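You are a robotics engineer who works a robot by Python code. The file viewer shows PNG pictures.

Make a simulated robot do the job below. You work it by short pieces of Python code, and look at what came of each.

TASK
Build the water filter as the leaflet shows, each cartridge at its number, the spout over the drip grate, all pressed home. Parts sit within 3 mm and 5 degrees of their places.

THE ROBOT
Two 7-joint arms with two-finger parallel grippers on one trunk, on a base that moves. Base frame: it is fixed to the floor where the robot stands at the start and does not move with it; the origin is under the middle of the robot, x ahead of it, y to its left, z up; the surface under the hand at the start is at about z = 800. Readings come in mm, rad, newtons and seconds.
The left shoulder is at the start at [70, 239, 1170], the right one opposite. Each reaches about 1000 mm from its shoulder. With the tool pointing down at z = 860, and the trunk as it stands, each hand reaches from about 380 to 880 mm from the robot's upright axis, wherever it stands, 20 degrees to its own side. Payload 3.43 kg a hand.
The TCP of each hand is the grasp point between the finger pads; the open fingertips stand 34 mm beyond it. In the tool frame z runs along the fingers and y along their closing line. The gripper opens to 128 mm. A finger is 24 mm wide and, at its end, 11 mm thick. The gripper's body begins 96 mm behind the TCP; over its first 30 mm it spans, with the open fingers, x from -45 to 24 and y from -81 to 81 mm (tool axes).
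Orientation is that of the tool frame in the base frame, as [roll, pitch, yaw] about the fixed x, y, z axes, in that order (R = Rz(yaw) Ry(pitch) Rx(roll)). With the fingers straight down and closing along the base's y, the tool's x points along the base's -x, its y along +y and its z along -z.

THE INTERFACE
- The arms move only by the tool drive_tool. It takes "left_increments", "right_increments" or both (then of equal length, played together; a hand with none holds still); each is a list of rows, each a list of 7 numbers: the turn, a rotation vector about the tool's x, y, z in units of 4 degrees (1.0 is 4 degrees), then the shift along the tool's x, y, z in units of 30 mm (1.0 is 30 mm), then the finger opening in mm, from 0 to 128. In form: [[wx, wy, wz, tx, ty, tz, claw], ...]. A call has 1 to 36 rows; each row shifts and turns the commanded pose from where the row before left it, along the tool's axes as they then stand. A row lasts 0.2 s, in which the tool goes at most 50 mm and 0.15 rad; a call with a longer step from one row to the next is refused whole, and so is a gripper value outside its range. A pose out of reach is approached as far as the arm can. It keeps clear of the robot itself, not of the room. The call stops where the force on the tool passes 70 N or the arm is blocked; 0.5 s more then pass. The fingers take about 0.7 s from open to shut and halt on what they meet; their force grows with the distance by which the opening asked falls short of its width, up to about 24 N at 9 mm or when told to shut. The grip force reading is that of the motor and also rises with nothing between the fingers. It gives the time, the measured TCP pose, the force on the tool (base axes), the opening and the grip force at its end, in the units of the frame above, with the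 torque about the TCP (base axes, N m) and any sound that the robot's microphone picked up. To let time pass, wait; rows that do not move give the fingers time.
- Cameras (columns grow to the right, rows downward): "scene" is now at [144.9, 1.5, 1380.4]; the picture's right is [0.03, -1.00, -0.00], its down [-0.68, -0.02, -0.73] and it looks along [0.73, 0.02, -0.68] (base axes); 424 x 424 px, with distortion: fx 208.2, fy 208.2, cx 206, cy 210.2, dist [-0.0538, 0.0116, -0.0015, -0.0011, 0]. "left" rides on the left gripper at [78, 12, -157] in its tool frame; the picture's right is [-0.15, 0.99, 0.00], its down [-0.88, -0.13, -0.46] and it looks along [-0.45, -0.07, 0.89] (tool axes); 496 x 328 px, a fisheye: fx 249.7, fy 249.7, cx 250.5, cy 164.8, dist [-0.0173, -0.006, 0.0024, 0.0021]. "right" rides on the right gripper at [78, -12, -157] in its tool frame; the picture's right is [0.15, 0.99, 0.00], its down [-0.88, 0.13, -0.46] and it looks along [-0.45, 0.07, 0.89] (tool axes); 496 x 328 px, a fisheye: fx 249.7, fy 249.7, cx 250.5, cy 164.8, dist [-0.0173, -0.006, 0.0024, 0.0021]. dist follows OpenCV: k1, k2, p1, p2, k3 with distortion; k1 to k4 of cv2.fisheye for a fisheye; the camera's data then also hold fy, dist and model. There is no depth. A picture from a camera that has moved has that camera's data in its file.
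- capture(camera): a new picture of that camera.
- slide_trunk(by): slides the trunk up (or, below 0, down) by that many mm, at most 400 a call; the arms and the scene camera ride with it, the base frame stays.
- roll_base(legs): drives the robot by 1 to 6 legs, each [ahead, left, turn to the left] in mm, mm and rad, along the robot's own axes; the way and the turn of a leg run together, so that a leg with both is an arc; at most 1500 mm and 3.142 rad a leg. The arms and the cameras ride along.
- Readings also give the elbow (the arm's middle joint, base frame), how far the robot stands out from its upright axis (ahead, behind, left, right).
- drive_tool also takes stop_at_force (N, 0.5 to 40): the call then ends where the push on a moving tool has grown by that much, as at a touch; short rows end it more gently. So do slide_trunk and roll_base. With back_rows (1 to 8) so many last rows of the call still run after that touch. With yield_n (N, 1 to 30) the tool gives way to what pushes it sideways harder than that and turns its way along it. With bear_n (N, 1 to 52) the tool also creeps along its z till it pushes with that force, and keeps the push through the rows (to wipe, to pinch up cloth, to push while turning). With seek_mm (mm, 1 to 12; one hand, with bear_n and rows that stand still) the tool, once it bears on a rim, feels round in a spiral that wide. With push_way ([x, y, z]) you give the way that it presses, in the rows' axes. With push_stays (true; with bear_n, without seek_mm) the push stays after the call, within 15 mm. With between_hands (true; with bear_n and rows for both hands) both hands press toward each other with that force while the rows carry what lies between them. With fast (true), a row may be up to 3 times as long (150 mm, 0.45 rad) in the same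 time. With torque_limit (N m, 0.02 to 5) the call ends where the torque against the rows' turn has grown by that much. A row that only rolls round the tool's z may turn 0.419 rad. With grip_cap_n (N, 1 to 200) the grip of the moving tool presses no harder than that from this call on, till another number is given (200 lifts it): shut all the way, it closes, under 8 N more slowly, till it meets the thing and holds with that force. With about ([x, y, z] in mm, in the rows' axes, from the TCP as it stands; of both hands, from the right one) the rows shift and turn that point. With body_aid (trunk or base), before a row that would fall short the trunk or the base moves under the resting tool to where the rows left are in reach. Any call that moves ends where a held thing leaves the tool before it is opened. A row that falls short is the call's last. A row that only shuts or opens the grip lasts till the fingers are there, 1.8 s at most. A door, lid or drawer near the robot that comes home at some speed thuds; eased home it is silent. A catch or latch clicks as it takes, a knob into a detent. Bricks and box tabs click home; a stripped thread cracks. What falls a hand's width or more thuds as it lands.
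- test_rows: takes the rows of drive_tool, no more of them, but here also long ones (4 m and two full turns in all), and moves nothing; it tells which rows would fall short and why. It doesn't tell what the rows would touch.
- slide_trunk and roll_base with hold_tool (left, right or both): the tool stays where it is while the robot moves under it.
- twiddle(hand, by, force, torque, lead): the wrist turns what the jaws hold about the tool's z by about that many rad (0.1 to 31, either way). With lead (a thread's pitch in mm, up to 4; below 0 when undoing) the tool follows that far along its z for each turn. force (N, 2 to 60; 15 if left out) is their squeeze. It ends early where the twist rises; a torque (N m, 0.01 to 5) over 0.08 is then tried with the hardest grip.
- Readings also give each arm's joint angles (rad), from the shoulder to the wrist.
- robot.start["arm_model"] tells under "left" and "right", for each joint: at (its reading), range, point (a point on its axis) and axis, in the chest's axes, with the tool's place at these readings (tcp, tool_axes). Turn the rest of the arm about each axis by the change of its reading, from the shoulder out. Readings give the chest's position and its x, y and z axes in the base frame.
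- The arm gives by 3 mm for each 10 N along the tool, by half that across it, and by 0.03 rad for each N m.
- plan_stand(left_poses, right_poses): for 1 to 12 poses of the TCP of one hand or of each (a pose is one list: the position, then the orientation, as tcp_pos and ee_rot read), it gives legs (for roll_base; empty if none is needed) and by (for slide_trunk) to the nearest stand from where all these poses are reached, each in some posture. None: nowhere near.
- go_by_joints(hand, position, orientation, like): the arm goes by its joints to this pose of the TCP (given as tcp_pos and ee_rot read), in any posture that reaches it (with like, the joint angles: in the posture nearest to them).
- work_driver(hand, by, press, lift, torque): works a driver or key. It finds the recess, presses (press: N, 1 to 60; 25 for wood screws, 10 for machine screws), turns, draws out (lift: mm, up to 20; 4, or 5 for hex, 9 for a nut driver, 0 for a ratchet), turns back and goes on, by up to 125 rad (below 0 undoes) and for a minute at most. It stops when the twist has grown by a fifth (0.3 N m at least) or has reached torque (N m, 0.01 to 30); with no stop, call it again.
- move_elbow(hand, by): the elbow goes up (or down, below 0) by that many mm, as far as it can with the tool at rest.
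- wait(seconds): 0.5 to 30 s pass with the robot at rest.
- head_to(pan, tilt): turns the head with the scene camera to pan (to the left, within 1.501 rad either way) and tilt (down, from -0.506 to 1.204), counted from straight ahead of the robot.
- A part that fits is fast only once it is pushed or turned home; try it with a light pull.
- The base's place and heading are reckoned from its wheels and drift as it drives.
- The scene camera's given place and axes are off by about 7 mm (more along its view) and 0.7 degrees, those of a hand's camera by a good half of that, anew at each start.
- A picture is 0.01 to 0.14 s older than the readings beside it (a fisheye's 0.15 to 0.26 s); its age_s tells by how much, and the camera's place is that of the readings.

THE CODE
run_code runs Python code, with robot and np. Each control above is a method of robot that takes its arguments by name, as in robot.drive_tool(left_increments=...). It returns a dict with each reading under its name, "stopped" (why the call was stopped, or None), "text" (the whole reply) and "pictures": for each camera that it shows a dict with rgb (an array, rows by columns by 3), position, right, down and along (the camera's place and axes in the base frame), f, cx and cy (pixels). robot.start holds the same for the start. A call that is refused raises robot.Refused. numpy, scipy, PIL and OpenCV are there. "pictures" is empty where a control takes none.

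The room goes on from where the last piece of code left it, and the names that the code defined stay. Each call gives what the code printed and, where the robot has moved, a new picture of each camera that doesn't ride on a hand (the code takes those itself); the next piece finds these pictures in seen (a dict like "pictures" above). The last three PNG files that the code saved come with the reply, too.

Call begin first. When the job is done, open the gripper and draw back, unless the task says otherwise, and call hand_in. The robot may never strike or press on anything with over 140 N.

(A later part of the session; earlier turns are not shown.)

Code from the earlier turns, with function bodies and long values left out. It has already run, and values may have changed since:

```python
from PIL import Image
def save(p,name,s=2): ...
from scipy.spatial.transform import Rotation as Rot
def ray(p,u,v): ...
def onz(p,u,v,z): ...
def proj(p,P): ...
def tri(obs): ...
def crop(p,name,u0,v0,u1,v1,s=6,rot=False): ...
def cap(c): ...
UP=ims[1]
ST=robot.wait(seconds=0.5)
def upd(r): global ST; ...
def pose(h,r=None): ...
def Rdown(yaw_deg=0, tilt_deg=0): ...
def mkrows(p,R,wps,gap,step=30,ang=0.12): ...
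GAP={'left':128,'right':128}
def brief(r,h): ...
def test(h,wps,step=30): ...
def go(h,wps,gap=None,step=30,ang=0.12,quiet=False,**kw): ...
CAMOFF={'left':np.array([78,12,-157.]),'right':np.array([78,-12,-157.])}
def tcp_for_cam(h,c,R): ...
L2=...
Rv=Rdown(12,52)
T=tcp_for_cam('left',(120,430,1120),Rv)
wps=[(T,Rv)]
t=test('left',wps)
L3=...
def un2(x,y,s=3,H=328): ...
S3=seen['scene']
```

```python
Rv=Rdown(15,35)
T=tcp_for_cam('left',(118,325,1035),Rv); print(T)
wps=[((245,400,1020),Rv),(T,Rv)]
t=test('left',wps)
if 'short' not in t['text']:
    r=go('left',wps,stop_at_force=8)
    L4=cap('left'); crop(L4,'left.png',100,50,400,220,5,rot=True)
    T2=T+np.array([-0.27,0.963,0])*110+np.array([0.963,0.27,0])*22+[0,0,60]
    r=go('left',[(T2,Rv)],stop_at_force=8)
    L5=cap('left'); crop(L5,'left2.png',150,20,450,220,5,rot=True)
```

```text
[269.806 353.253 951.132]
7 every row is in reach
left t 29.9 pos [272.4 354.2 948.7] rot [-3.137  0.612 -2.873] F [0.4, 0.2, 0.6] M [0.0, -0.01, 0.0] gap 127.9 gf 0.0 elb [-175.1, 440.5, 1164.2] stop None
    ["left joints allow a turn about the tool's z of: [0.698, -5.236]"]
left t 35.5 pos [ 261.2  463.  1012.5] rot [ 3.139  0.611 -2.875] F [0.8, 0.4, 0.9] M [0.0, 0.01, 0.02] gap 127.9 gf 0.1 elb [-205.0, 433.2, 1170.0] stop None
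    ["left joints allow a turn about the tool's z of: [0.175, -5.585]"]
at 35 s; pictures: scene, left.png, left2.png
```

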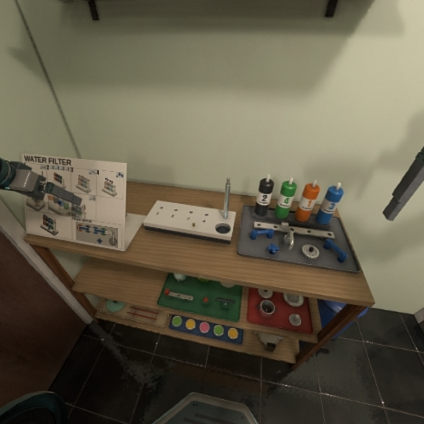

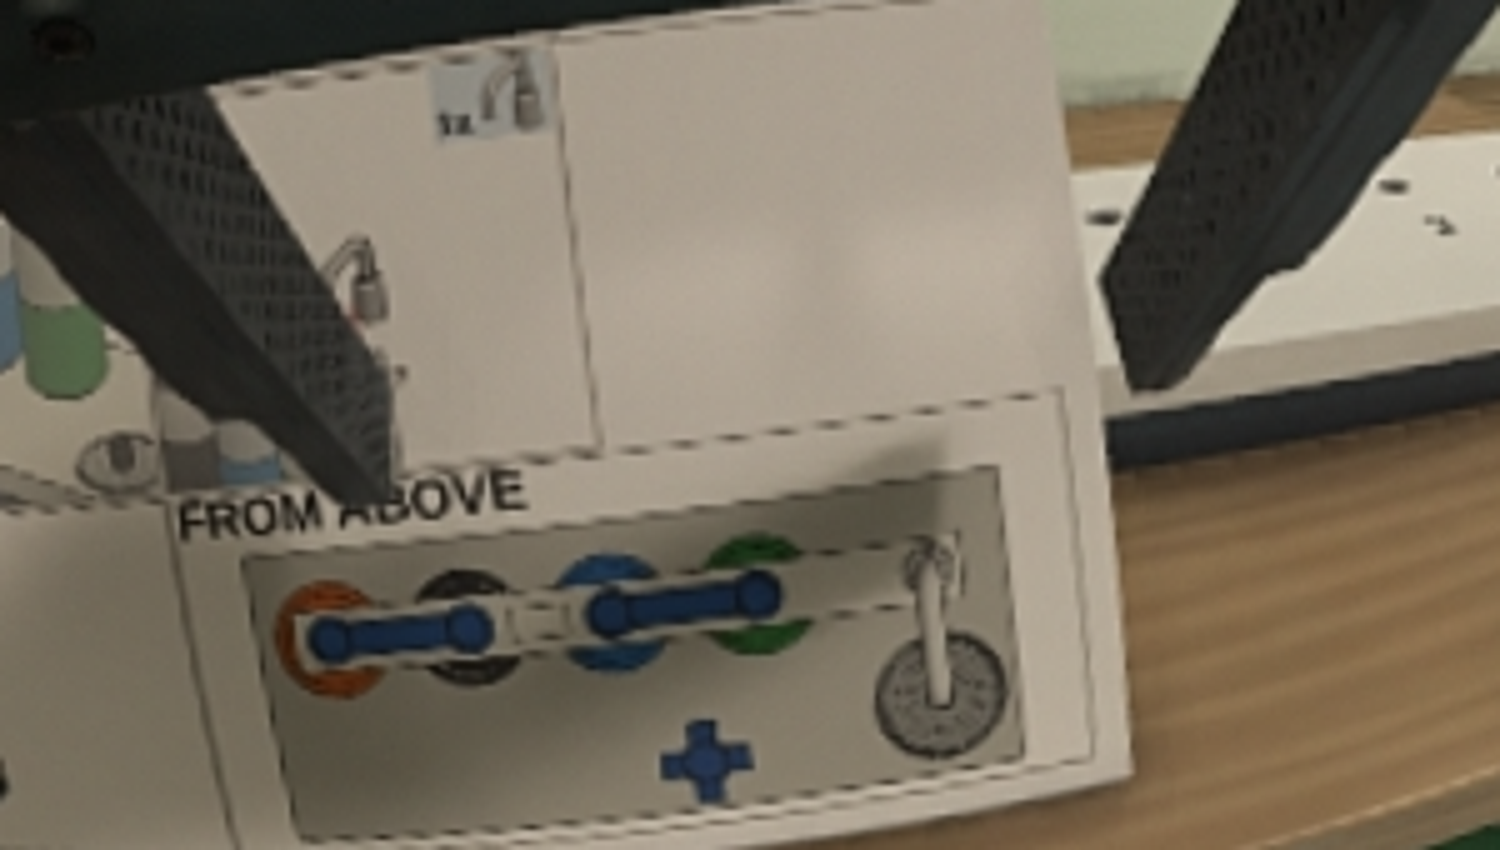

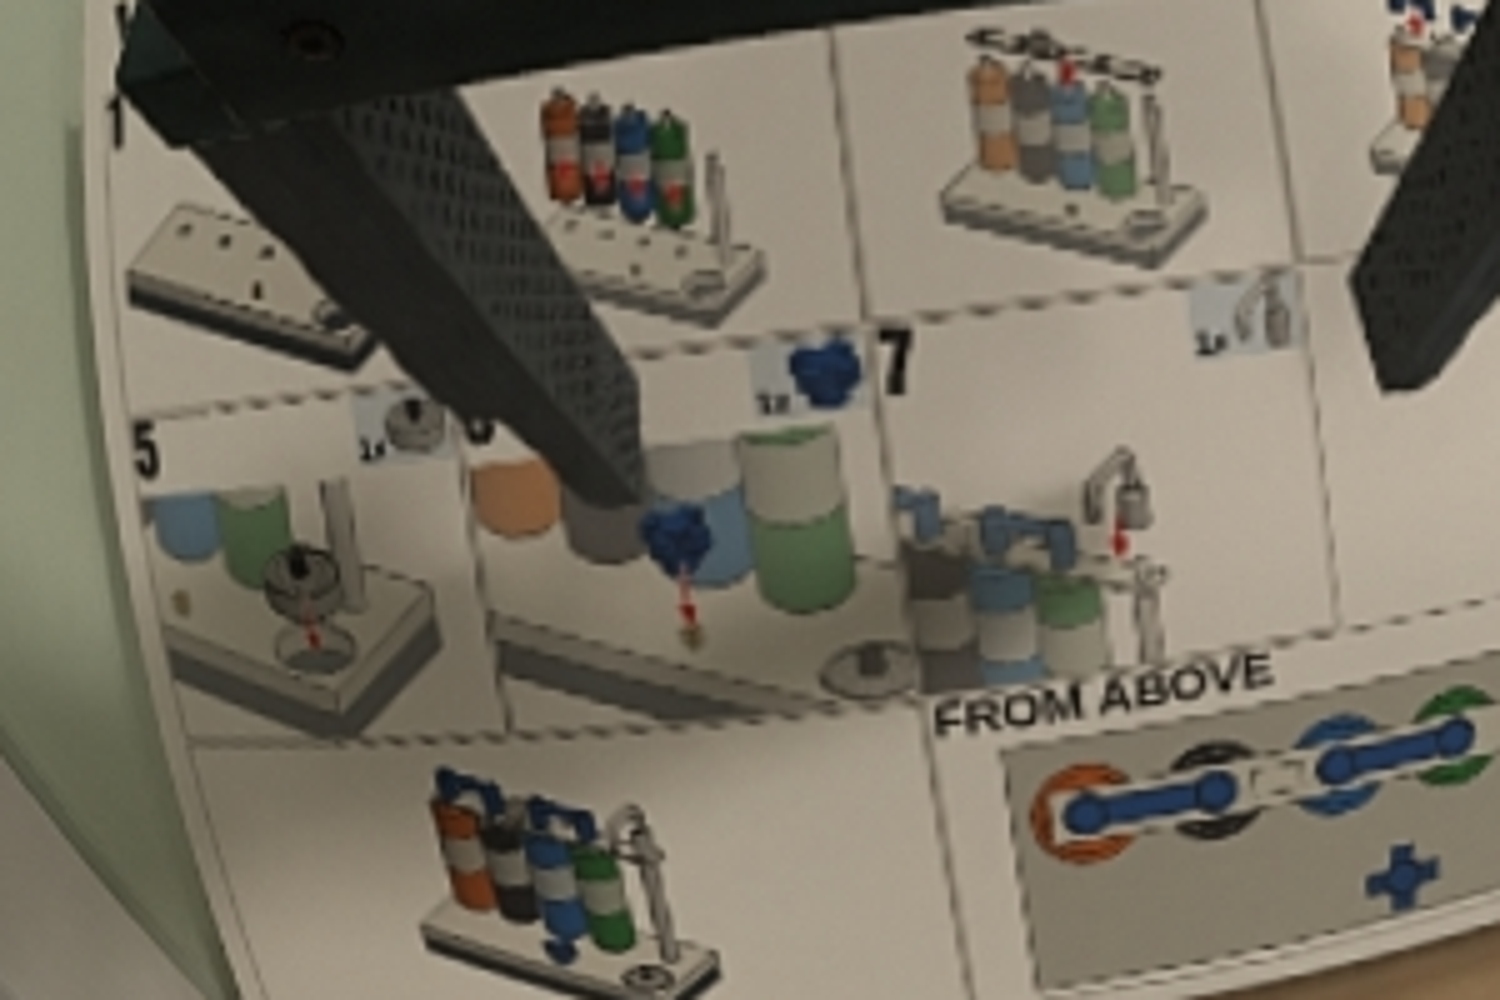

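```python
def rf(a,l,z):
    x,y,h=ST['robot x, y, heading']
    return np.array([x+a*np.cos(h)-l*np.sin(h),y+a*np.sin(h)+l*np.cos(h),z])
def inrf(P):
    x,y,h=ST['robot x, y, heading']; d=np.array(P)[:2]-[x,y]
    return np.array([d[0]*np.cos(h)+d[1]*np.sin(h),-d[0]*np.sin(h)+d[1]*np.cos(h),P[2]])
print(inrf(pose('left')[0]),inrf(ST['left_elbow']))
wps=[(rf(440,480,960),Rdown(15,25)),(rf(330,400,800),Rdown(15,10)),(rf(250,360,720),Rdown(15,10))]
t=test('left',wps)
if 'short' not in t['text']:
    r=go('left',wps)
print(inrf(pose('left')[0]),inrf(ST['left_elbow']),ST['stands out'])
```

```text
[ 534.454  582.658 1012.5  ] [  75.902  671.877 1170.   ]
18 left hand would fall short: row 12, 14, 15, 16, 17, 18 (row 12: joint 4 at its end (1 is at the shoulder); short by 27.0 mm and 0.035 rad; the last pose is in reach with the trunk moved by 50.0 mm; with body_aid the robot looks for a place from which the rows are in reach)
[ 534.454  582.658 1012.5  ] [  75.902  671.877 1170.   ] [567.0, 299.0, 738.0, 608.0]
at 35 s; pictures: scene
```

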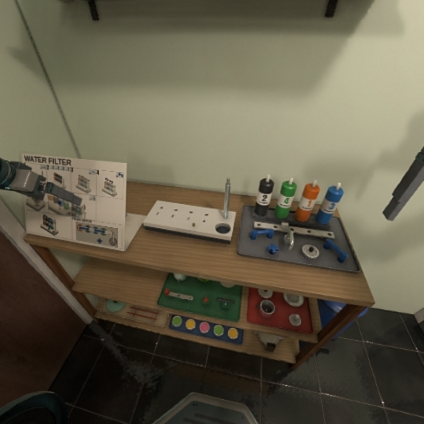

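```python
wps=[(rf(450,480,900),Rdown(15,10)),(rf(410,400,760),Rdown(15,0)),(rf(310,330,660),Rdown(15,0))]
t=test('left',wps)
if 'short' not in t['text']:
    r=go('left',wps[:1]); print(inrf(ST['left_elbow']),ST['stands out'])
    r=go('left',wps[1:]);
print(inrf(pose('left')[0]),inrf(ST['left_elbow']),ST['stands out'],ST['left_joint angles'])
```

```text
18 every row is in reach
left t 37.3 pos [206.3 345.4 899.8] rot [ 3.136  0.176 -2.886] F [0.9, 1.4, -0.4] M [0.02, 0.01, -0.03] gap 127.9 gf 0.0 elb [-156.4, 439.0, 1158.9] stop None
    ["left joints allow a turn about the tool's z of: [0.524, -5.411]"]
[ 124.483  665.156 1158.9  ] [554.0, 299.0, 740.0, 609.0]
left t 41.0 pos [106.2 161.  657.1] rot [ 3.141  0.003 -2.883] F [-0.5, 0.0, -0.1] M [-0.02, 0.04, 0.05] gap 127.9 gf 0.1 elb [-58.1, 420.3, 1031.2] stop None
    ["left joints allow a turn about the tool's z of: [1.571, -5.76]"]
[308.035 329.748 657.1  ] [ 214.748  622.2   1031.2  ] [554.0, 299.0, 694.0, 609.0] [0.866, 1.171, -1.745, 2.33, -2.386, 1.211, -1.798]
at 41 s; pictures: scene
```

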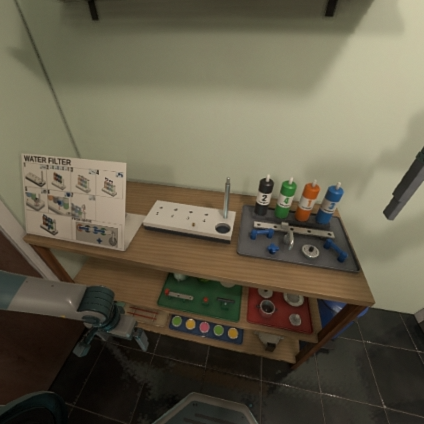

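```python
r=upd(robot.move_elbow(hand='left',by=-250)); brief(r,'left'); print(inrf(ST['left_elbow']),ST['stands out'],ST['left_joint angles'])
wps=[(rf(220,330,600),Rdown(15,20))]
t=test('left',wps)
if 'short' not in t['text']:
    r=go('left',wps)
    r=upd(robot.move_elbow(hand='left',by=-200)); brief(r,'left')
print(inrf(pose('left')[0]),inrf(ST['left_elbow']),ST['stands out'],ST['left_joint angles'])
```

```text
left t 44.4 pos [106.1 160.6 657.5] rot [-3.136  0.001 -2.881] F [0.2, 0.3, 0.2] M [0.02, -0.01, -0.02] gap 127.9 gf 0.1 elb [-217.5, 184.7, 787.4] stop None
[  0.982 434.615 787.4  ] [554.0, 299.0, 508.0, 610.0] [-0.255, 0.468, -0.04, 2.325, -2.655, 1.972, -2.765]
4 left hand would fall short: row 3, 4 (row 3: joint 5 at its end (1 is at the shoulder); short by 4.0 mm and 0.017 rad; another posture of the arm reaches the last pose; with body_aid the robot looks for a place from which the rows are in reach)
[307.934 329.361 657.5  ] [  0.982 434.615 787.4  ] [554.0, 299.0, 508.0, 610.0] [-0.255, 0.468, -0.04, 2.325, -2.655, 1.972, -2.765]
at 44 s; pictures: scene
```

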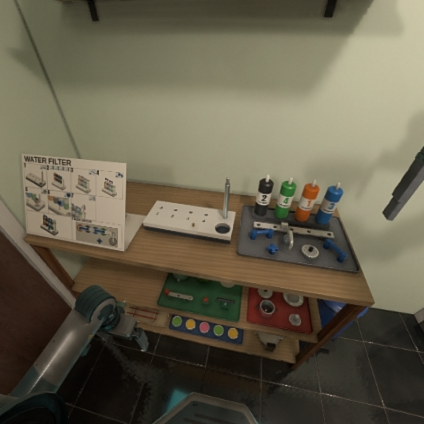

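```python
for wps in [[(rf(210,330,590),Rdown(15,0))],[(rf(210,380,590),Rdown(15,0))],[(rf(230,400,620),Rdown(15,5))]]:
    t=test('left',wps)
    if 'short' not in t['text']:
        r=go('left',wps); break
print(inrf(pose('left')[0]),inrf(ST['left_elbow']),ST['stands out'],ST['left_joint angles'])
S4=cap('scene')
for n,(u,v) in dict(edgeR=(373,306),edgeL=(24,240),edgeM=(200,280),wallR=(340,205),wallM=(200,193)).items(): print(n,inrf(onz(S4,u,v,800)))
```

```text
4 every row is in reach
left t 45.8 pos [ 13.4 137.9 589.4] rot [ 3.14   0.003 -2.881] F [0.1, 0.4, -0.9] M [-0.01, 0.02, 0.04] gap 127.9 gf 0.0 elb [-306.7, 248.9, 866.9] stop None
    ["left joints allow a turn about the tool's z of: [1.047, -5.934]"]
[212.41  330.899 589.4  ] [-69.151 519.335 866.9  ] [554.0, 299.0, 601.0, 609.0] [-0.522, 0.723, -0.265, 2.311, -2.707, 1.539, -2.505]
edgeR [ 489.734 -398.412  800.   ]
edgeL [502.014 801.759 800.   ]
edgeM [480.181 109.216 800.   ]
wallR [ 971.108 -433.731  800.   ]
wallM [934.012 212.044 800.   ]
at 46 s; pictures: scene
```

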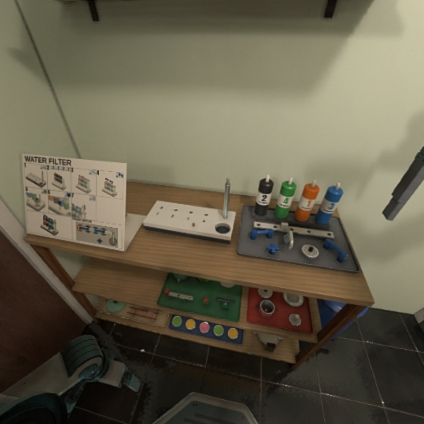

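```python
r=go('right',[(rf(480,-300,1090),Rdown(15,0))])
r=upd(robot.roll_base(legs=[[120,80,0]],stop_at_force=15)); print(r['text'])
r=upd(robot.head_to(pan=0.0,tilt=0.8))
R1=cap('right'); crop(R1,'right.png',0,0,496,328,3,rot=True)
```

```text
right t 47.7 pos [ 430.4 -405.3 1091.5] rot [-3.141 -0.002 -2.885] F [0.1, -0.3, 0.0] M [0.04, 0.0, 0.0] gap 127.7 gf 0.1 elb [261.8, -679.9, 1431.2] stop None
    ["right joints allow a turn about the tool's z of: [2.269, -4.014]"]
clock: 51.3
left_tcp_pos: [111.2, 245.1, 591.5]
left_ee_rot: [3.14, 0.001, -2.881]
left_ft_force: [0.5, 0.3, 0.1]
left_moment: [0.03, -0.01, -0.01]
left_finger_gap: 127.9
left_grasp_force: 0.0
left_joint angles: [-0.522, 0.723, -0.267, 2.313, -2.709, 1.545, -2.505]
left_elbow: [-207.5, 356.7, 867.0]
right_tcp_pos: [528.9, -297.9, 1091.6]
right_ee_rot: [3.141, -0.002, -2.885]
right_ft_force: [-0.5, 0.0, -0.6]
right_moment: [-0.03, -0.04, -0.04]
right_finger_gap: 127.7
right_grasp_force: 0.1
right_joint angles: [-0.499, 2.365, 0.602, 2.098, 2.159, -1.206, 0.848]
right_elbow: [362.0, -575.2, 1431.7]
trunk travel left (down, up): [-645.0, 295.0]
robot x, y, heading: [-10.4, -128.4, 0.257]
stands out: [538.0, 299.0, 601.0, 613.0]
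chest position: [-10.2, -127.0, 1164.9]
chest axes: [[0.9673, 0.2537, -0.0016], [-0.2537, 0.9673, 0.0003], [0.0016, 0.0001, 1.0]]
head pan, tilt: [0.201, 0.698]
at 52 s; pictures: scene, right.png
```

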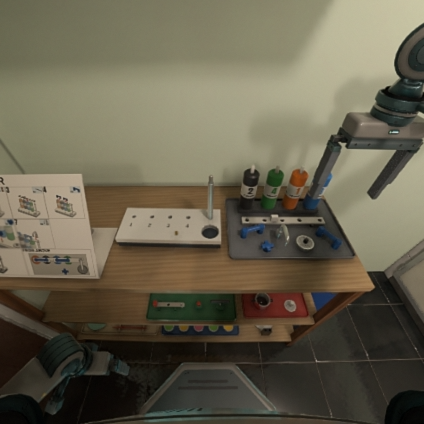

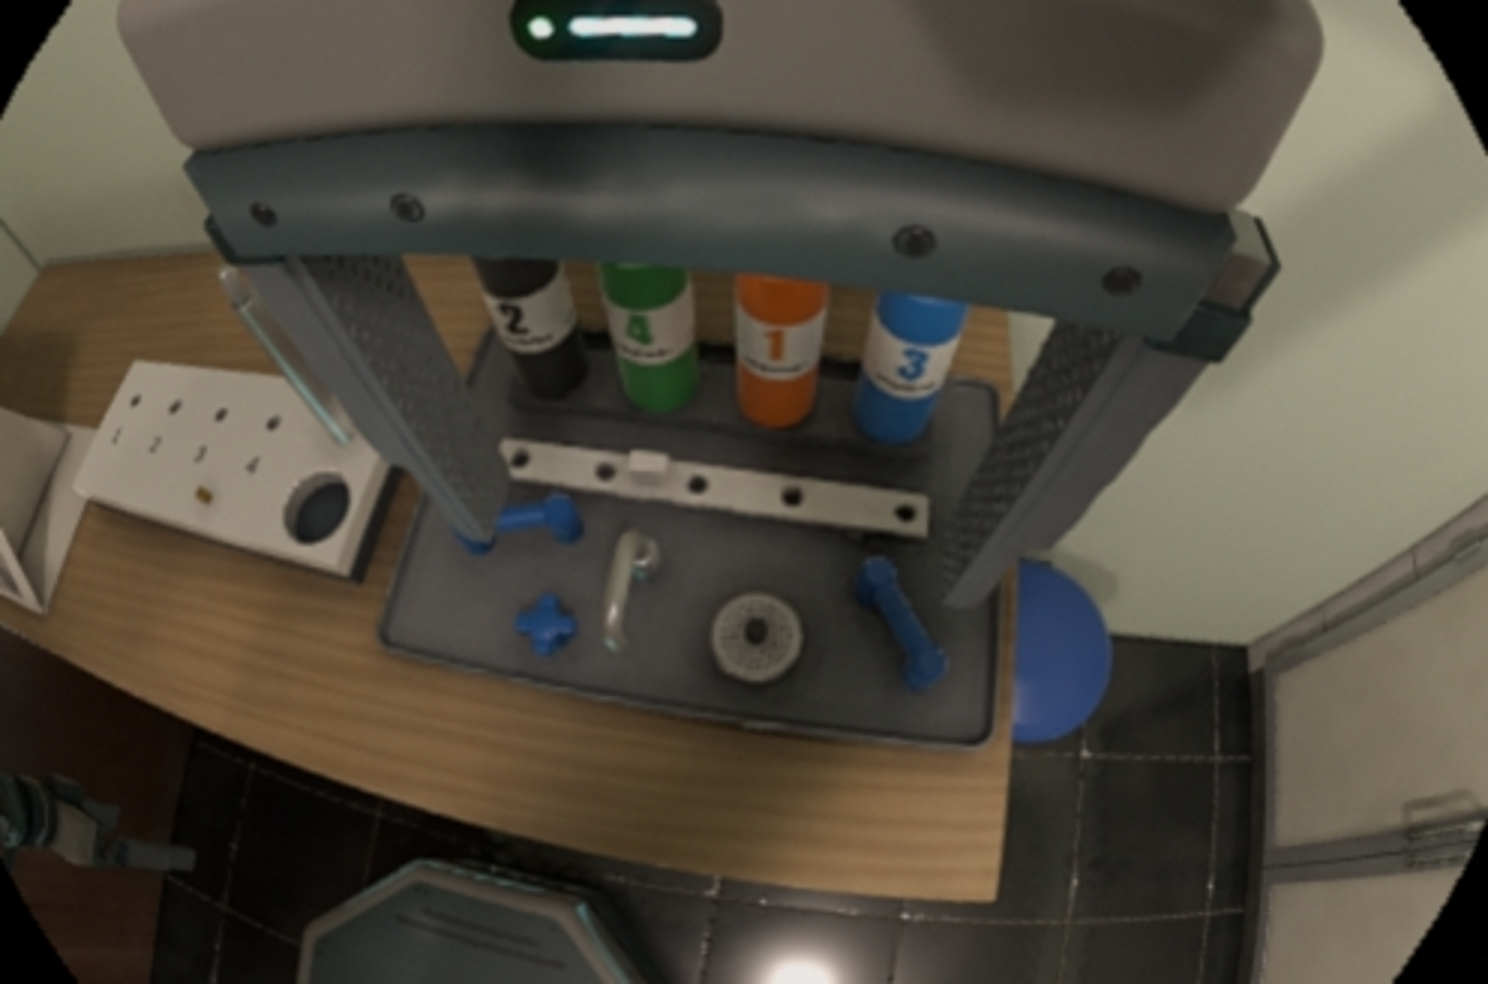

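```python
X0,Y0,H0=ST['robot x, y, heading']
RW=Rot.from_euler('z',H0).as_matrix(); OW=np.array([X0,Y0,0.])
def W(a,l=None,z=None):
    v=np.array(a,float) if l is None else np.array([a,l,z],float)
    return v@RW.T+OW
def toW(P): return (np.array(P,float)-OW)@RW
def RD(yaw=0,tilt=0): return Rdown(np.degrees(H0)+yaw,tilt)
S5=seen['scene']
for n,(u,v),z in [('h1',(134,215.5),835),('h4',(188,217),835),('riser',(210,218),835),('well',(210,232),835),('wall',(200,187),800),('wallR',(320,187),800),('edge',(200,290),800),('c2',(246,206),815),('c3',(310,208),815)]: print(n,toW(onz(S5,u,v,z)))
print(toW(tri([(S5,210.5,176),(R1,*un2(230,277))])[0]))
VIEWS=[]
def snap(h='right',tag=''):
    r=robot.capture(camera=h); p=r['pictures'][h]
    r2=r if h+'_tcp_pos' in r else ST
    p=dict(p); p['tcp'],p['R']=pose(h,r2); p['tag']=tag; p['hand']=h
    VIEWS.append(p); return p
print(robot.capture(camera='right').keys())
def sheet(ps,name,s=1.5,cols=2,rot=True):
    ims=[Image.fromarray(p['rgb']).rotate(180 if rot else 0) for p in ps]
    w,h=int(496*s),int(328*s); rows=(len(ims)+cols-1)//cols
    S=Image.new('RGB',(w*cols,h*rows))
    for i,im in enumerate(ims): S.paste(im.resize((w,h),Image.LANCZOS),((i%cols)*w,(i//cols)*h))
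    S.save(name)
test('right',[(W(560,100,1080),RD(0)),(W(560,100,1080),RD(90))])
```

```text
h1 [630.802 253.977 835.   ]
h4 [623.67   63.424 835.   ]
riser [618.874 -12.96  835.   ]
well [557.563 -12.039 835.   ]
wall [828.784  26.156 800.   ]
wallR [ 829.814 -497.114  800.   ]
edge [378.859  18.054 800.   ]
c2 [ 697.76  -151.353  815.   ]
c3 [ 686.386 -395.674  815.   ]
[ 607.725  -12.317 1018.078]
dict_keys(['stopped', 'text', 'taken', 'pictures'])
28 right hand would fall short: row 7, 8, 9, 10, 11, 12, 13, 14 (row 7: joint 1, 2 at its end (1 is at the shoulder); short by 21.0 mm and 0.0 rad; another posture of the arm reaches the last pose; with body_aid the robot looks for a place from which the rows are in reach)
at 52 s; pictures: scene
```

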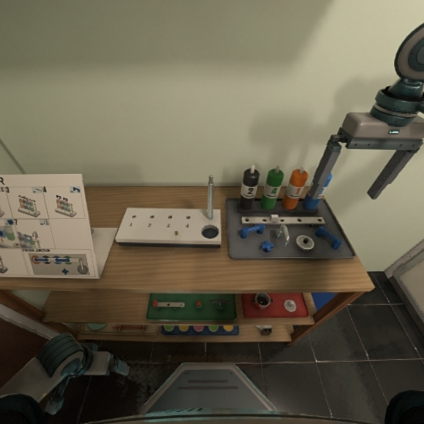

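```python
from scipy.optimize import least_squares
AM=robot.start['arm_model']
def fk(h,q,chest=None):
    m=AM[h]; R=np.eye(3); t=np.zeros(3); pts=[]
    for i in range(7):
        a=np.array(m['axis'][i],float); a/=np.linalg.norm(a); p=np.array(m['point'][i],float)
        pts.append(R@p+t)
        Ri=Rot.from_rotvec(a*(q[i]-m['at'][i])).as_matrix()
        t=R@(p-Ri@p)+t; R=R@Ri
    tcp=R@np.array(m['tcp'])+t; Rt=R@np.array(m['tool_axes']).T
    C=np.array(ST['chest axes']).T; c=np.array(ST['chest position'],float)
    if chest is not None: c=c+[0,0,chest]
    return C@tcp+c,C@Rt,np.array(pts)@C.T+c
p_,R_,pts=fk('right',ST['right_joint angles']); print(p_,pose('right')[0],Rot.from_matrix(R_.T@pose('right')[1]).as_rotvec(),pts[3],ST['right_elbow'])
def ik(h,P,R,q0,chest=None,w=20):
    lo,hi=np.array(AM[h]['range']).T; mid=(lo+hi)/2; half=(hi-lo)/2
    def f(q):
        p,Rr,pts=fk(h,q,chest)
        return np.r_[(p-P),300*Rot.from_matrix(Rr.T@R).as_rotvec(),0.05*w*((q-mid)/half)**3]
    s=least_squares(f,np.clip(q0,lo+1e-3,hi-1e-3),bounds=(lo,hi))
    return s.x,np.linalg.norm(s.fun[:6]),np.min(np.minimum(s.x-lo,hi-s.x))
for q0 in [[1.4,0.6,1.4,1.5,1.5,1.6,1.0],[1.4,0.6,1.4,1.5,-1.6,-1.6,-1.0]]:
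  for P,Rq in [(W(480,-300,1090),RD(0)),(W(620,250,1120),RD(90)),(W(620,250,950),RD(90)),(W(690,-395,950),RD(90)),(W(690,-395,1050),RD(90)),(W(560,100,1080),RD(0)),(W(480,-200,850),RD(0)),(W(620,250,950),RD(-90)),(W(690,-395,950),RD(-90))]:
    q,e,m=ik('right',P,Rq,q0); print(toW(P),q,round(e,1),round(m,2),toW(fk('right',q)[2][3]).round())
```

```text
[ 525.023 -298.584 1094.106] [ 529.2 -297.5 1091.5] [0.002 0.003 0.001] [ 356.488 -573.625 1432.725] [362.0, -575.2, 1431.7]
[ 480. -300. 1090.] [ 1.655 -0.401  1.214  1.973  1.315  2.007  1.51 ] 95.4 0.0 [ 470.  -98. 1212.]
[ 620.  250. 1120.] [ 1.87  -0.401  2.566  0.035  1.05   1.865  2.063] 184.3 0.0 [ 457.  -86. 1258.]
[620. 250. 950.] [ 1.588 -0.401  2.566  0.035  0.955  1.667  1.969] 196.3 0.0 [ 468.  -86. 1146.]
[ 690. -395.  950.] [ 1.886 -0.257  2.094  1.333  1.147  1.243  0.648] 0.0 0.14 [ 472. -156. 1282.]
[ 690. -395. 1050.] [ 2.025 -0.246  2.077  1.279  1.025  1.366  0.709] 0.0 0.16 [ 452. -161. 1338.]
[ 560.  100. 1080.] [ 1.982 -0.401  2.566  0.495  0.894  1.856  3.002] 219.2 0.0 [ 445.  -86. 1302.]
[ 480. -200.  850.] [ 2.08  -0.401  2.566  2.115  1.476  0.85   1.718] 76.4 0.0 [ 429.  -86. 1338.]
[620. 250. 950.] [ 1.924 -0.401  2.566  1.642  1.768  1.365  3.002] 446.4 0.0 [ 452.  -86. 1279.]
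[ 690. -395.  950.] [ 2.08  -0.224  2.356  1.836  1.571  0.816  3.002] 127.4 0.0 [ 446. -164. 1353.]
[ 480. -300. 1090.] [ 1.655 -0.401  1.213  1.973 -1.826 -2.007 -1.632] 95.4 0.0 [ 470.  -98. 1212.]
[ 620.  250. 1120.] [ 1.87  -0.401  2.566  0.035 -2.092 -1.865 -1.079] 184.2 0.0 [ 457.  -86. 1258.]
[620. 250. 950.] [ 1.588 -0.401  2.566  0.035 -2.187 -1.667 -1.173] 196.3 0.0 [ 468.  -86. 1146.]
[ 690. -395.  950.] [ 1.871 -0.266  2.064  1.333 -1.968 -1.262 -2.503] 0.0 0.14 [ 472. -152. 1276.]
[ 690. -395. 1050.] [ 1.997 -0.26   2.02   1.28  -2.068 -1.399 -2.452] 0.0 0.14 [ 455. -155. 1328.]
[ 560.  100. 1080.] [ 1.825 -0.401  2.566  0.035 -2.278 -2.007  0.451] 159.4 0.0 [ 461.  -86. 1241.]
[ 480. -200.  850.] [ 2.08  -0.401  2.566  2.115 -1.665 -0.85  -1.423] 76.5 0.0 [ 429.  -86. 1338.]
[620. 250. 950.] [ 1.588 -0.401  2.566  0.035 -2.187 -1.667  1.968] 196.3 0.0 [ 468.  -86. 1146.]
[ 690. -395.  950.] [ 1.813 -0.292  1.953  1.334 -1.879 -1.335  0.611] 0.0 0.11 [ 476. -143. 1255.]
at 52 s; pictures: none, as the robot has not moved
```

```python
rng=np.random.default_rng(0)
lo,hi=np.array(AM['right']['range']).T
for P,Rq in [(W(480,-300,1090),RD(0)),(W(620,250,1120),RD(90)),(W(620,250,950),RD(90)),(W(690,-395,950),RD(90)),(W(560,100,1080),RD(0)),(W(480,-200,850),RD(0)),(W(620,250,950),RD(-90)),(W(690,-395,950),RD(-90))]:
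    sols=[]
    for k in range(14):
        q,e,m=ik('right',P,Rq,rng.uniform(lo,hi))
        if e<1 and not any(np.abs(q-s[0]).max()<0.3 for s in sols): sols.append((q,m))
    print(toW(P),np.degrees(np.arctan2(Rq[1,1],Rq[0,1])-H0).round()-90)
    for q,m in sorted(sols,key=lambda s:-s[1]): print('   ',q,round(m,2),toW(fk('right',q)[2][3]).round())
```

```text
[ 480. -300. 1090.] 0.0
    [ 2.085  0.999 -1.763  2.087  1.932 -1.648  1.075] 0.36 [ 294. -580. 1288.]
    [ 2.084  0.999 -1.761  2.087 -1.21   1.649 -2.066] 0.36 [ 294. -580. 1288.]
    [-0.639  2.275  0.8    2.087 -1.071  1.334 -2.211] 0.29 [ 259. -548. 1390.]
    [-0.637  2.276  0.799  2.087  2.072 -1.333  0.93 ] 0.29 [ 259. -548. 1390.]
    [ 2.627 -0.401  2.545  2.087  0.755  0.95   2.23 ] 0.0 [ 286.  -86. 1502.]
    [ 2.627 -0.401  2.545  2.087 -2.386 -0.95  -0.912] 0.0 [ 286.  -86. 1502.]
[ 620.  250. 1120.] -270.0
[620. 250. 950.] -270.0
    [ 1.62  -0.398 -1.604  0.736  1.643 -1.569 -0.438] 0.0 [ 448.  -41. 1184.]
    [ 1.662 -0.401 -1.705  0.736 -1.386  1.52   2.698] 0.0 [ 446.  -40. 1197.]
[ 690. -395.  950.] -270.0
    [ 1.718  0.817 -1.779  1.333 -1.448  1.499  2.071] 0.51 [ 380. -528. 1206.]
    [ 1.673  0.822 -1.699  1.333  1.653 -1.537 -1.067] 0.47 [ 380. -529. 1195.]
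    [ 1.886 -0.257  2.094  1.333  1.147  1.243  0.648] 0.14 [ 472. -156. 1282.]
    [-1.085  2.48   0.676  1.332 -1.017  1.151  1.945] 0.07 [ 387. -484. 1308.]
[ 560.  100. 1080.] 0.0
    [ 1.939  0.048 -1.676  1.46   1.948 -1.529  1.384] 0.45 [ 468. -225. 1318.]
[ 480. -200.  850.] 0.0
    [ 1.509  0.795 -1.739  2.168  1.417 -1.42   1.387] 0.35 [ 388. -521. 1141.]
    [ 1.536  0.792 -1.773  2.168 -1.718  1.397 -1.75 ] 0.34 [ 389. -520. 1149.]
    [-1.152  2.551  0.746  2.168 -1.583  0.904 -1.708] 0.0 [ 411. -457. 1294.]
    [-1.152  2.55   0.746  2.168  1.559 -0.904  1.433] 0.0 [ 411. -457. 1294.]
[620. 250. 950.] -90.0
    [ 1.626 -0.398 -1.619  0.737  1.66  -1.562  2.703] 0.0 [ 448.  -41. 1186.]
    [ 1.65  -0.4   -1.676  0.736 -1.418  1.534 -0.441] 0.0 [ 447.  -40. 1193.]
[ 690. -395.  950.] -90.0
    [ 1.711  0.818 -1.767  1.333 -1.454  1.504 -1.069] 0.5 [ 380. -528. 1205.]
    [ 1.677  0.822 -1.707  1.333  1.657 -1.533  2.075] 0.47 [ 380. -529. 1196.]
    [ 1.946 -0.219  2.215  1.333  1.039  1.165 -2.451] 0.18 [ 467. -170. 1304.]
    [ 1.813 -0.292  1.953  1.334 -1.879 -1.335  0.611] 0.11 [ 476. -143. 1255.]
    [-1.092  2.474  0.692  1.333 -1.031  1.159 -1.19 ] 0.06 [ 387. -486. 1305.]
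    [-1.111  2.456  0.74   1.333  2.074 -1.184  1.967] 0.04 [ 386. -491. 1298.]
at 52 s; pictures: none, as the robot has not moved
```

```python
nW=RW[:,0]
o,d=ray(UP,(1128-636)/1.5,182/1.5); t=(W(830,0,0)-o)@nW/(d@nW); B=o+t*d; print('upper back corner',toW(B))
print('upper front corner',toW(onz(UP,(1220-636)/1.5,105/1.5,B[2])))
q0=np.array(ST['right_joint angles']); q1=np.array([2.085,0.999,-1.763,2.087,1.932,-1.648,1.075])
for s in np.linspace(0,1,7):
    p,R,pts=fk('right',q0+(q1-q0)*s); print(toW(p).round(),toW(pts[3]).round(),toW(pts[5]).round())
```

```text
upper back corner [ 830.    -355.593 1832.646]
upper front corner [ 594.954 -353.034 1832.646]
[ 475. -301. 1094.] [ 242. -524. 1433.] [ 474. -301. 1330.]
[ 436. -429. 1122.] [ 114. -595. 1399.] [ 412. -442. 1357.]
[ 399. -479. 1091.] [  47. -643. 1305.] [ 366. -530. 1319.]
[ 404. -454. 1046.] [  64. -665. 1206.] [ 375. -545. 1261.]
[ 434. -387. 1028.] [ 144. -659. 1157.] [ 426. -492. 1240.]
[ 462. -323. 1045.] [ 239. -630. 1187.] [ 471. -397. 1269.]
[ 480. -300. 1090.] [ 294. -580. 1288.] [ 480. -300. 1326.]
at 52 s; pictures: none, as the robot has not moved
```

```python
def eul(R): return [float(x) for x in Rot.from_matrix(R).as_euler('xyz')]
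q,e,m=ik('right',W(460,-320,1090),RD(0),q1); print(q,e,m)
r=upd(robot.go_by_joints(hand='right',position=[float(x) for x in W(460,-320,1090)],orientation=eul(RD(0)),like=[float(x) for x in q])); brief(r,'right'); print(r['right_joint angles'])
r=upd(robot.roll_base(legs=[[-20,40,0],[0,0,0.32]],stop_at_force=15)); print(r['text'])
r=upd(robot.head_to(pan=-0.35,tilt=0.8))
print(toW(pose('right')[0]))
```

```text
[ 2.098  1.067 -1.753  2.136  1.936 -1.675  1.064] 0.002064957358779814 0.3321170733427745
right t 59.8 pos [ 516.1 -321.5 1090.4] rot [ 3.139 -0.006 -2.887] F [0.2, 0.6, -0.4] M [0.03, 0.0, -0.02] gap 127.7 gf 0.1 elb [409.2, -637.7, 1271.9] stop None
[2.058, 1.075, -1.693, 2.145, 1.937, -1.702, 1.08]
clock: 64.0
left_tcp_pos: [-45.0, 297.1, 590.2]
left_ee_rot: [3.141, -0.001, -2.553]
left_ft_force: [0.3, 0.2, 0.1]
left_moment: [-0.02, 0.01, -0.04]
left_finger_gap: 127.9
left_grasp_force: 0.0
left_joint angles: [-0.522, 0.721, -0.267, 2.311, -2.709, 1.541, -2.505]
left_elbow: [-381.1, 299.4, 866.8]
right_tcp_pos: [520.3, -106.7, 1090.3]
right_ee_rot: [3.138, -0.004, -2.559]
right_ft_force: [-0.5, 0.4, -0.2]
right_moment: [0.01, 0.03, -0.01]
right_finger_gap: 127.7
right_grasp_force: 0.1
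right_joint angles: [2.058, 1.075, -1.693, 2.143, 1.937, -1.703, 1.08]
right_elbow: [520.6, -442.1, 1268.9]
trunk travel left (down, up): [-646.0, 294.0]
robot x, y, heading: [-44.4, -92.7, 0.583]
stands out: [516.0, 299.0, 601.0, 675.0]
chest position: [-40.7, -93.5, 1165.6]
chest axes: [[0.8336, 0.5524, -0.0018], [-0.5524, 0.8336, 0.0001], [0.0016, 0.0009, 1.0]]
head pan, tilt: [-0.002, 0.799]
[ 518.755 -114.415 1090.3  ]
at 65 s; pictures: scene
```

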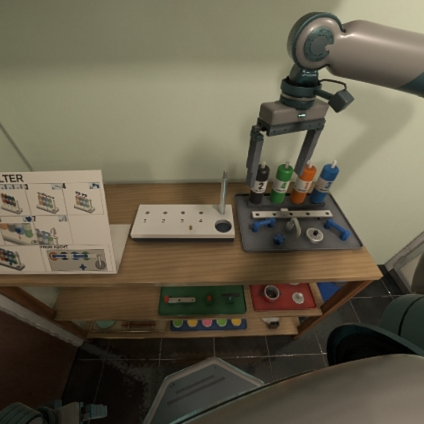

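```python
def settle(h,P,R,tol=0.6,n=3,**kw):
    for i in range(n):
        p,Rm=pose(h); e=np.linalg.norm(p-P); a=np.linalg.norm(Rot.from_matrix(Rm.T@R).as_rotvec())
        if e<tol and a<0.004: break
        r=go(h,[(P,R)],quiet=True,**kw)
        if r['stopped']: break
    return toW(pose(h)[0])
def safe_go(h,wps,**kw):
    p,R=pose(h); rows=mkrows(p,R,wps,GAP[h],45,0.14)
    t=robot.test_rows(**{h+'_increments':rows[:36]})
    if 'short' in t['text']: print(t['text']); raise RuntimeError('short')
    return go(h,wps,**kw)
def rest(h='right',n=2):
    return upd(robot.drive_tool(**{h+'_increments':[[0,0,0,0,0,0,GAP[h]]]*n}))
VIEWS=[]
for P,Rq in [(W(600,130,1070),RD(0)),(W(600,130,1070),RD(45)),(W(600,150,1070),RD(90)),(W(600,220,1070),RD(130))]:
    safe_go('right',[(P,Rq)],quiet=True); print(toW(pose('right')[0]),end=' '); rest(); print(toW(pose('right')[0]),ST['right_joint angles']); snap()
sheet(VIEWS[-4:],'s.png')
```

```text
[ 601.239  129.014 1068.9  ] [ 601.412  129.279 1068.9  ] [1.936, 0.476, -1.738, 1.625, 1.89, -1.562, 1.445]
[ 599.402  129.497 1069.8  ] [ 599.091  129.889 1069.9  ] [1.881, 0.482, -1.651, 1.632, 1.841, -1.618, 0.689]
[ 599.71   151.129 1070.2  ] [ 599.614  151.154 1070.3  ] [1.838, 0.436, -1.59, 1.587, 1.815, -1.658, -0.082]
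[ 598.059  219.597 1069.1  ] [ 598.156  219.572 1069.1  ] [1.787, 0.278, -1.536, 1.424, 1.765, -1.696, -0.782]
at 76 s; pictures: scene, s.png
```

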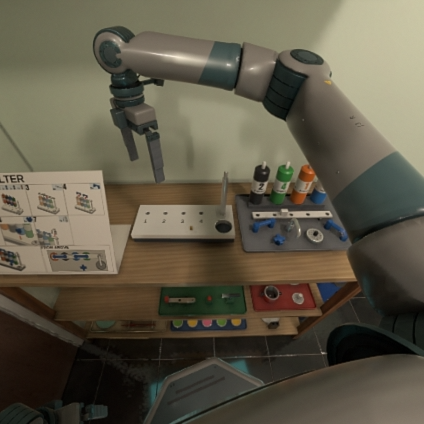

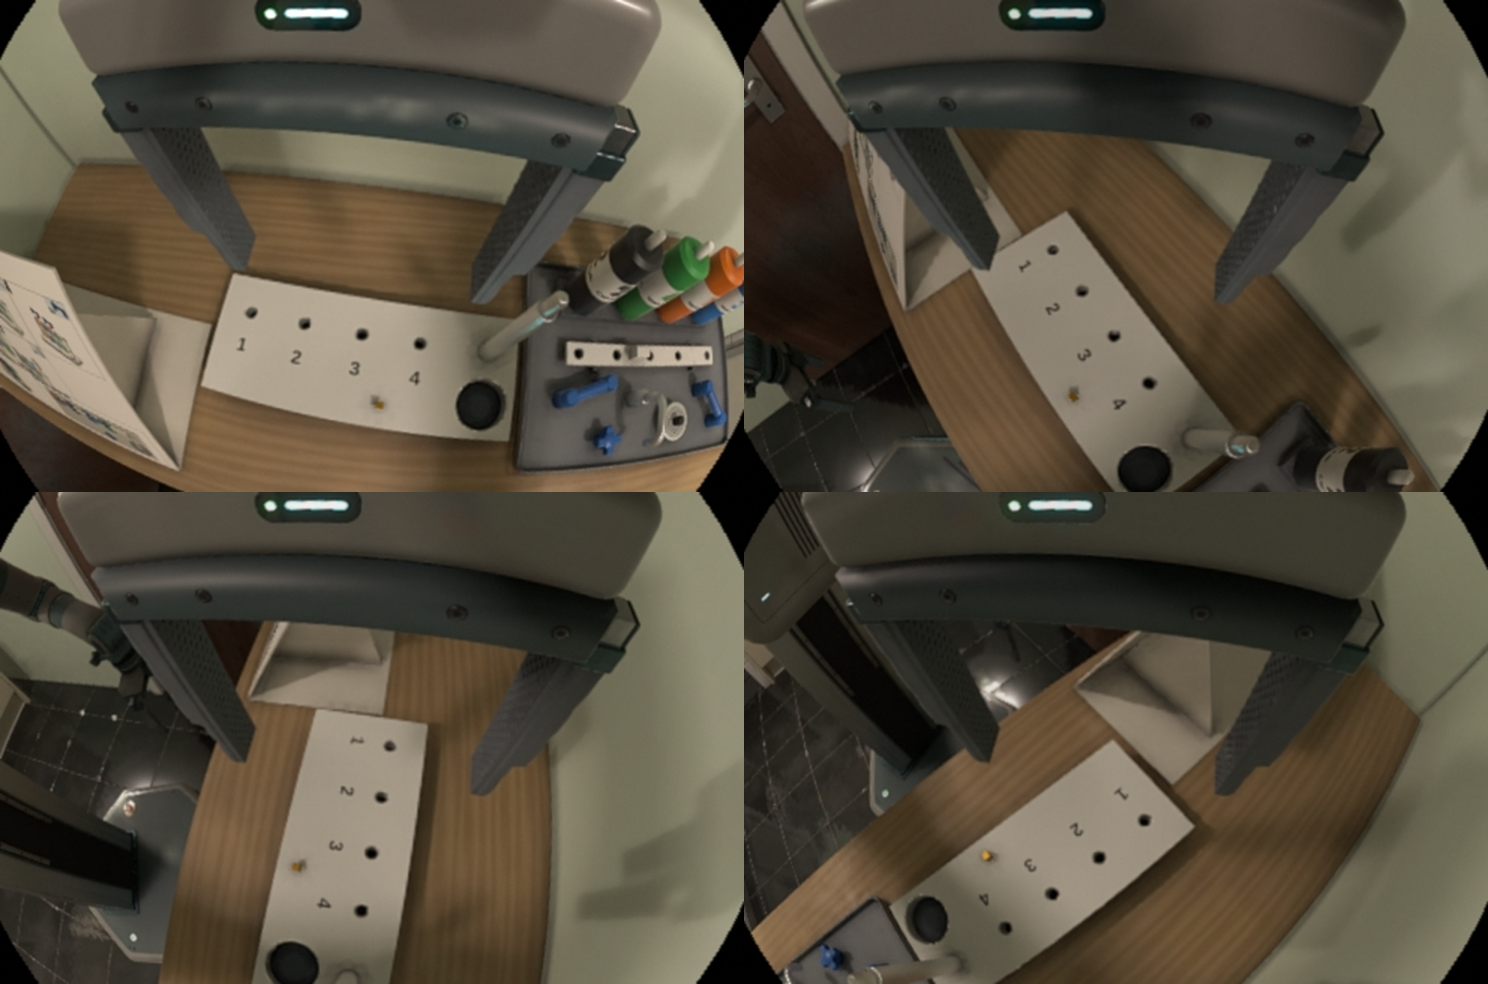

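```python
for P,Rq in [(W(600,150,1070),RD(30)),(W(600,100,1070),RD(-40)),(W(610,120,1070),RD(-80)),(W(620,150,1070),RD(0)),(W(620,150,960),RD(0)),(W(580,150,930),RD(0,20)),(W(620,180,930),RD(50)),(W(620,190,950),RD(90))]:
    safe_go('right',[(P,Rq)],quiet=True); rest(); print(toW(pose('right')[0]),ST['right_joint angles'],ST['right_ft_force']); snap()
sheet(VIEWS[-8:-4],'s.png');sheet(VIEWS[-4:],'s2.png')
```

```text
[ 601.813  150.473 1071.3  ] [1.894, 0.438, -1.681, 1.592, 1.854, -1.59, 0.939] [0.4, -0.1, 0.8]
[ 601.193   98.938 1069.2  ] [1.981, 0.538, -1.803, 1.686, 1.915, -1.522, 2.126] [-0.3, 0.8, 1.0]
[ 609.264  120.598 1070.   ] [2.021, 0.476, -1.876, 1.616, 1.972, -1.468, 2.787] [0.1, 0.4, -0.4]
[ 619.23   150.652 1069.9  ] [1.911, 0.421, -1.726, 1.52, 1.88, -1.578, 1.398] [0.1, 0.0, -0.4]
[621.231 147.644 959.6  ] [1.775, 0.438, -1.798, 1.587, 1.747, -1.426, 1.44] [-0.5, -0.6, 0.2]
[579.31 151.01 931.1 ] [1.82, 0.408, -1.92, 1.95, 1.354, -1.358, 1.906] [-0.2, 0.1, -0.9]
[618.243 181.516 929.1  ] [1.733, 0.358, -1.829, 1.52, 1.735, -1.379, 0.579] [-1.1, 0.9, -0.5]
[621.762 189.794 951.5  ] [1.749, 0.34, -1.792, 1.487, 1.752, -1.428, -0.127] [-0.1, -0.7, 0.5]
at 97 s; pictures: scene, s.png, s2.png
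```

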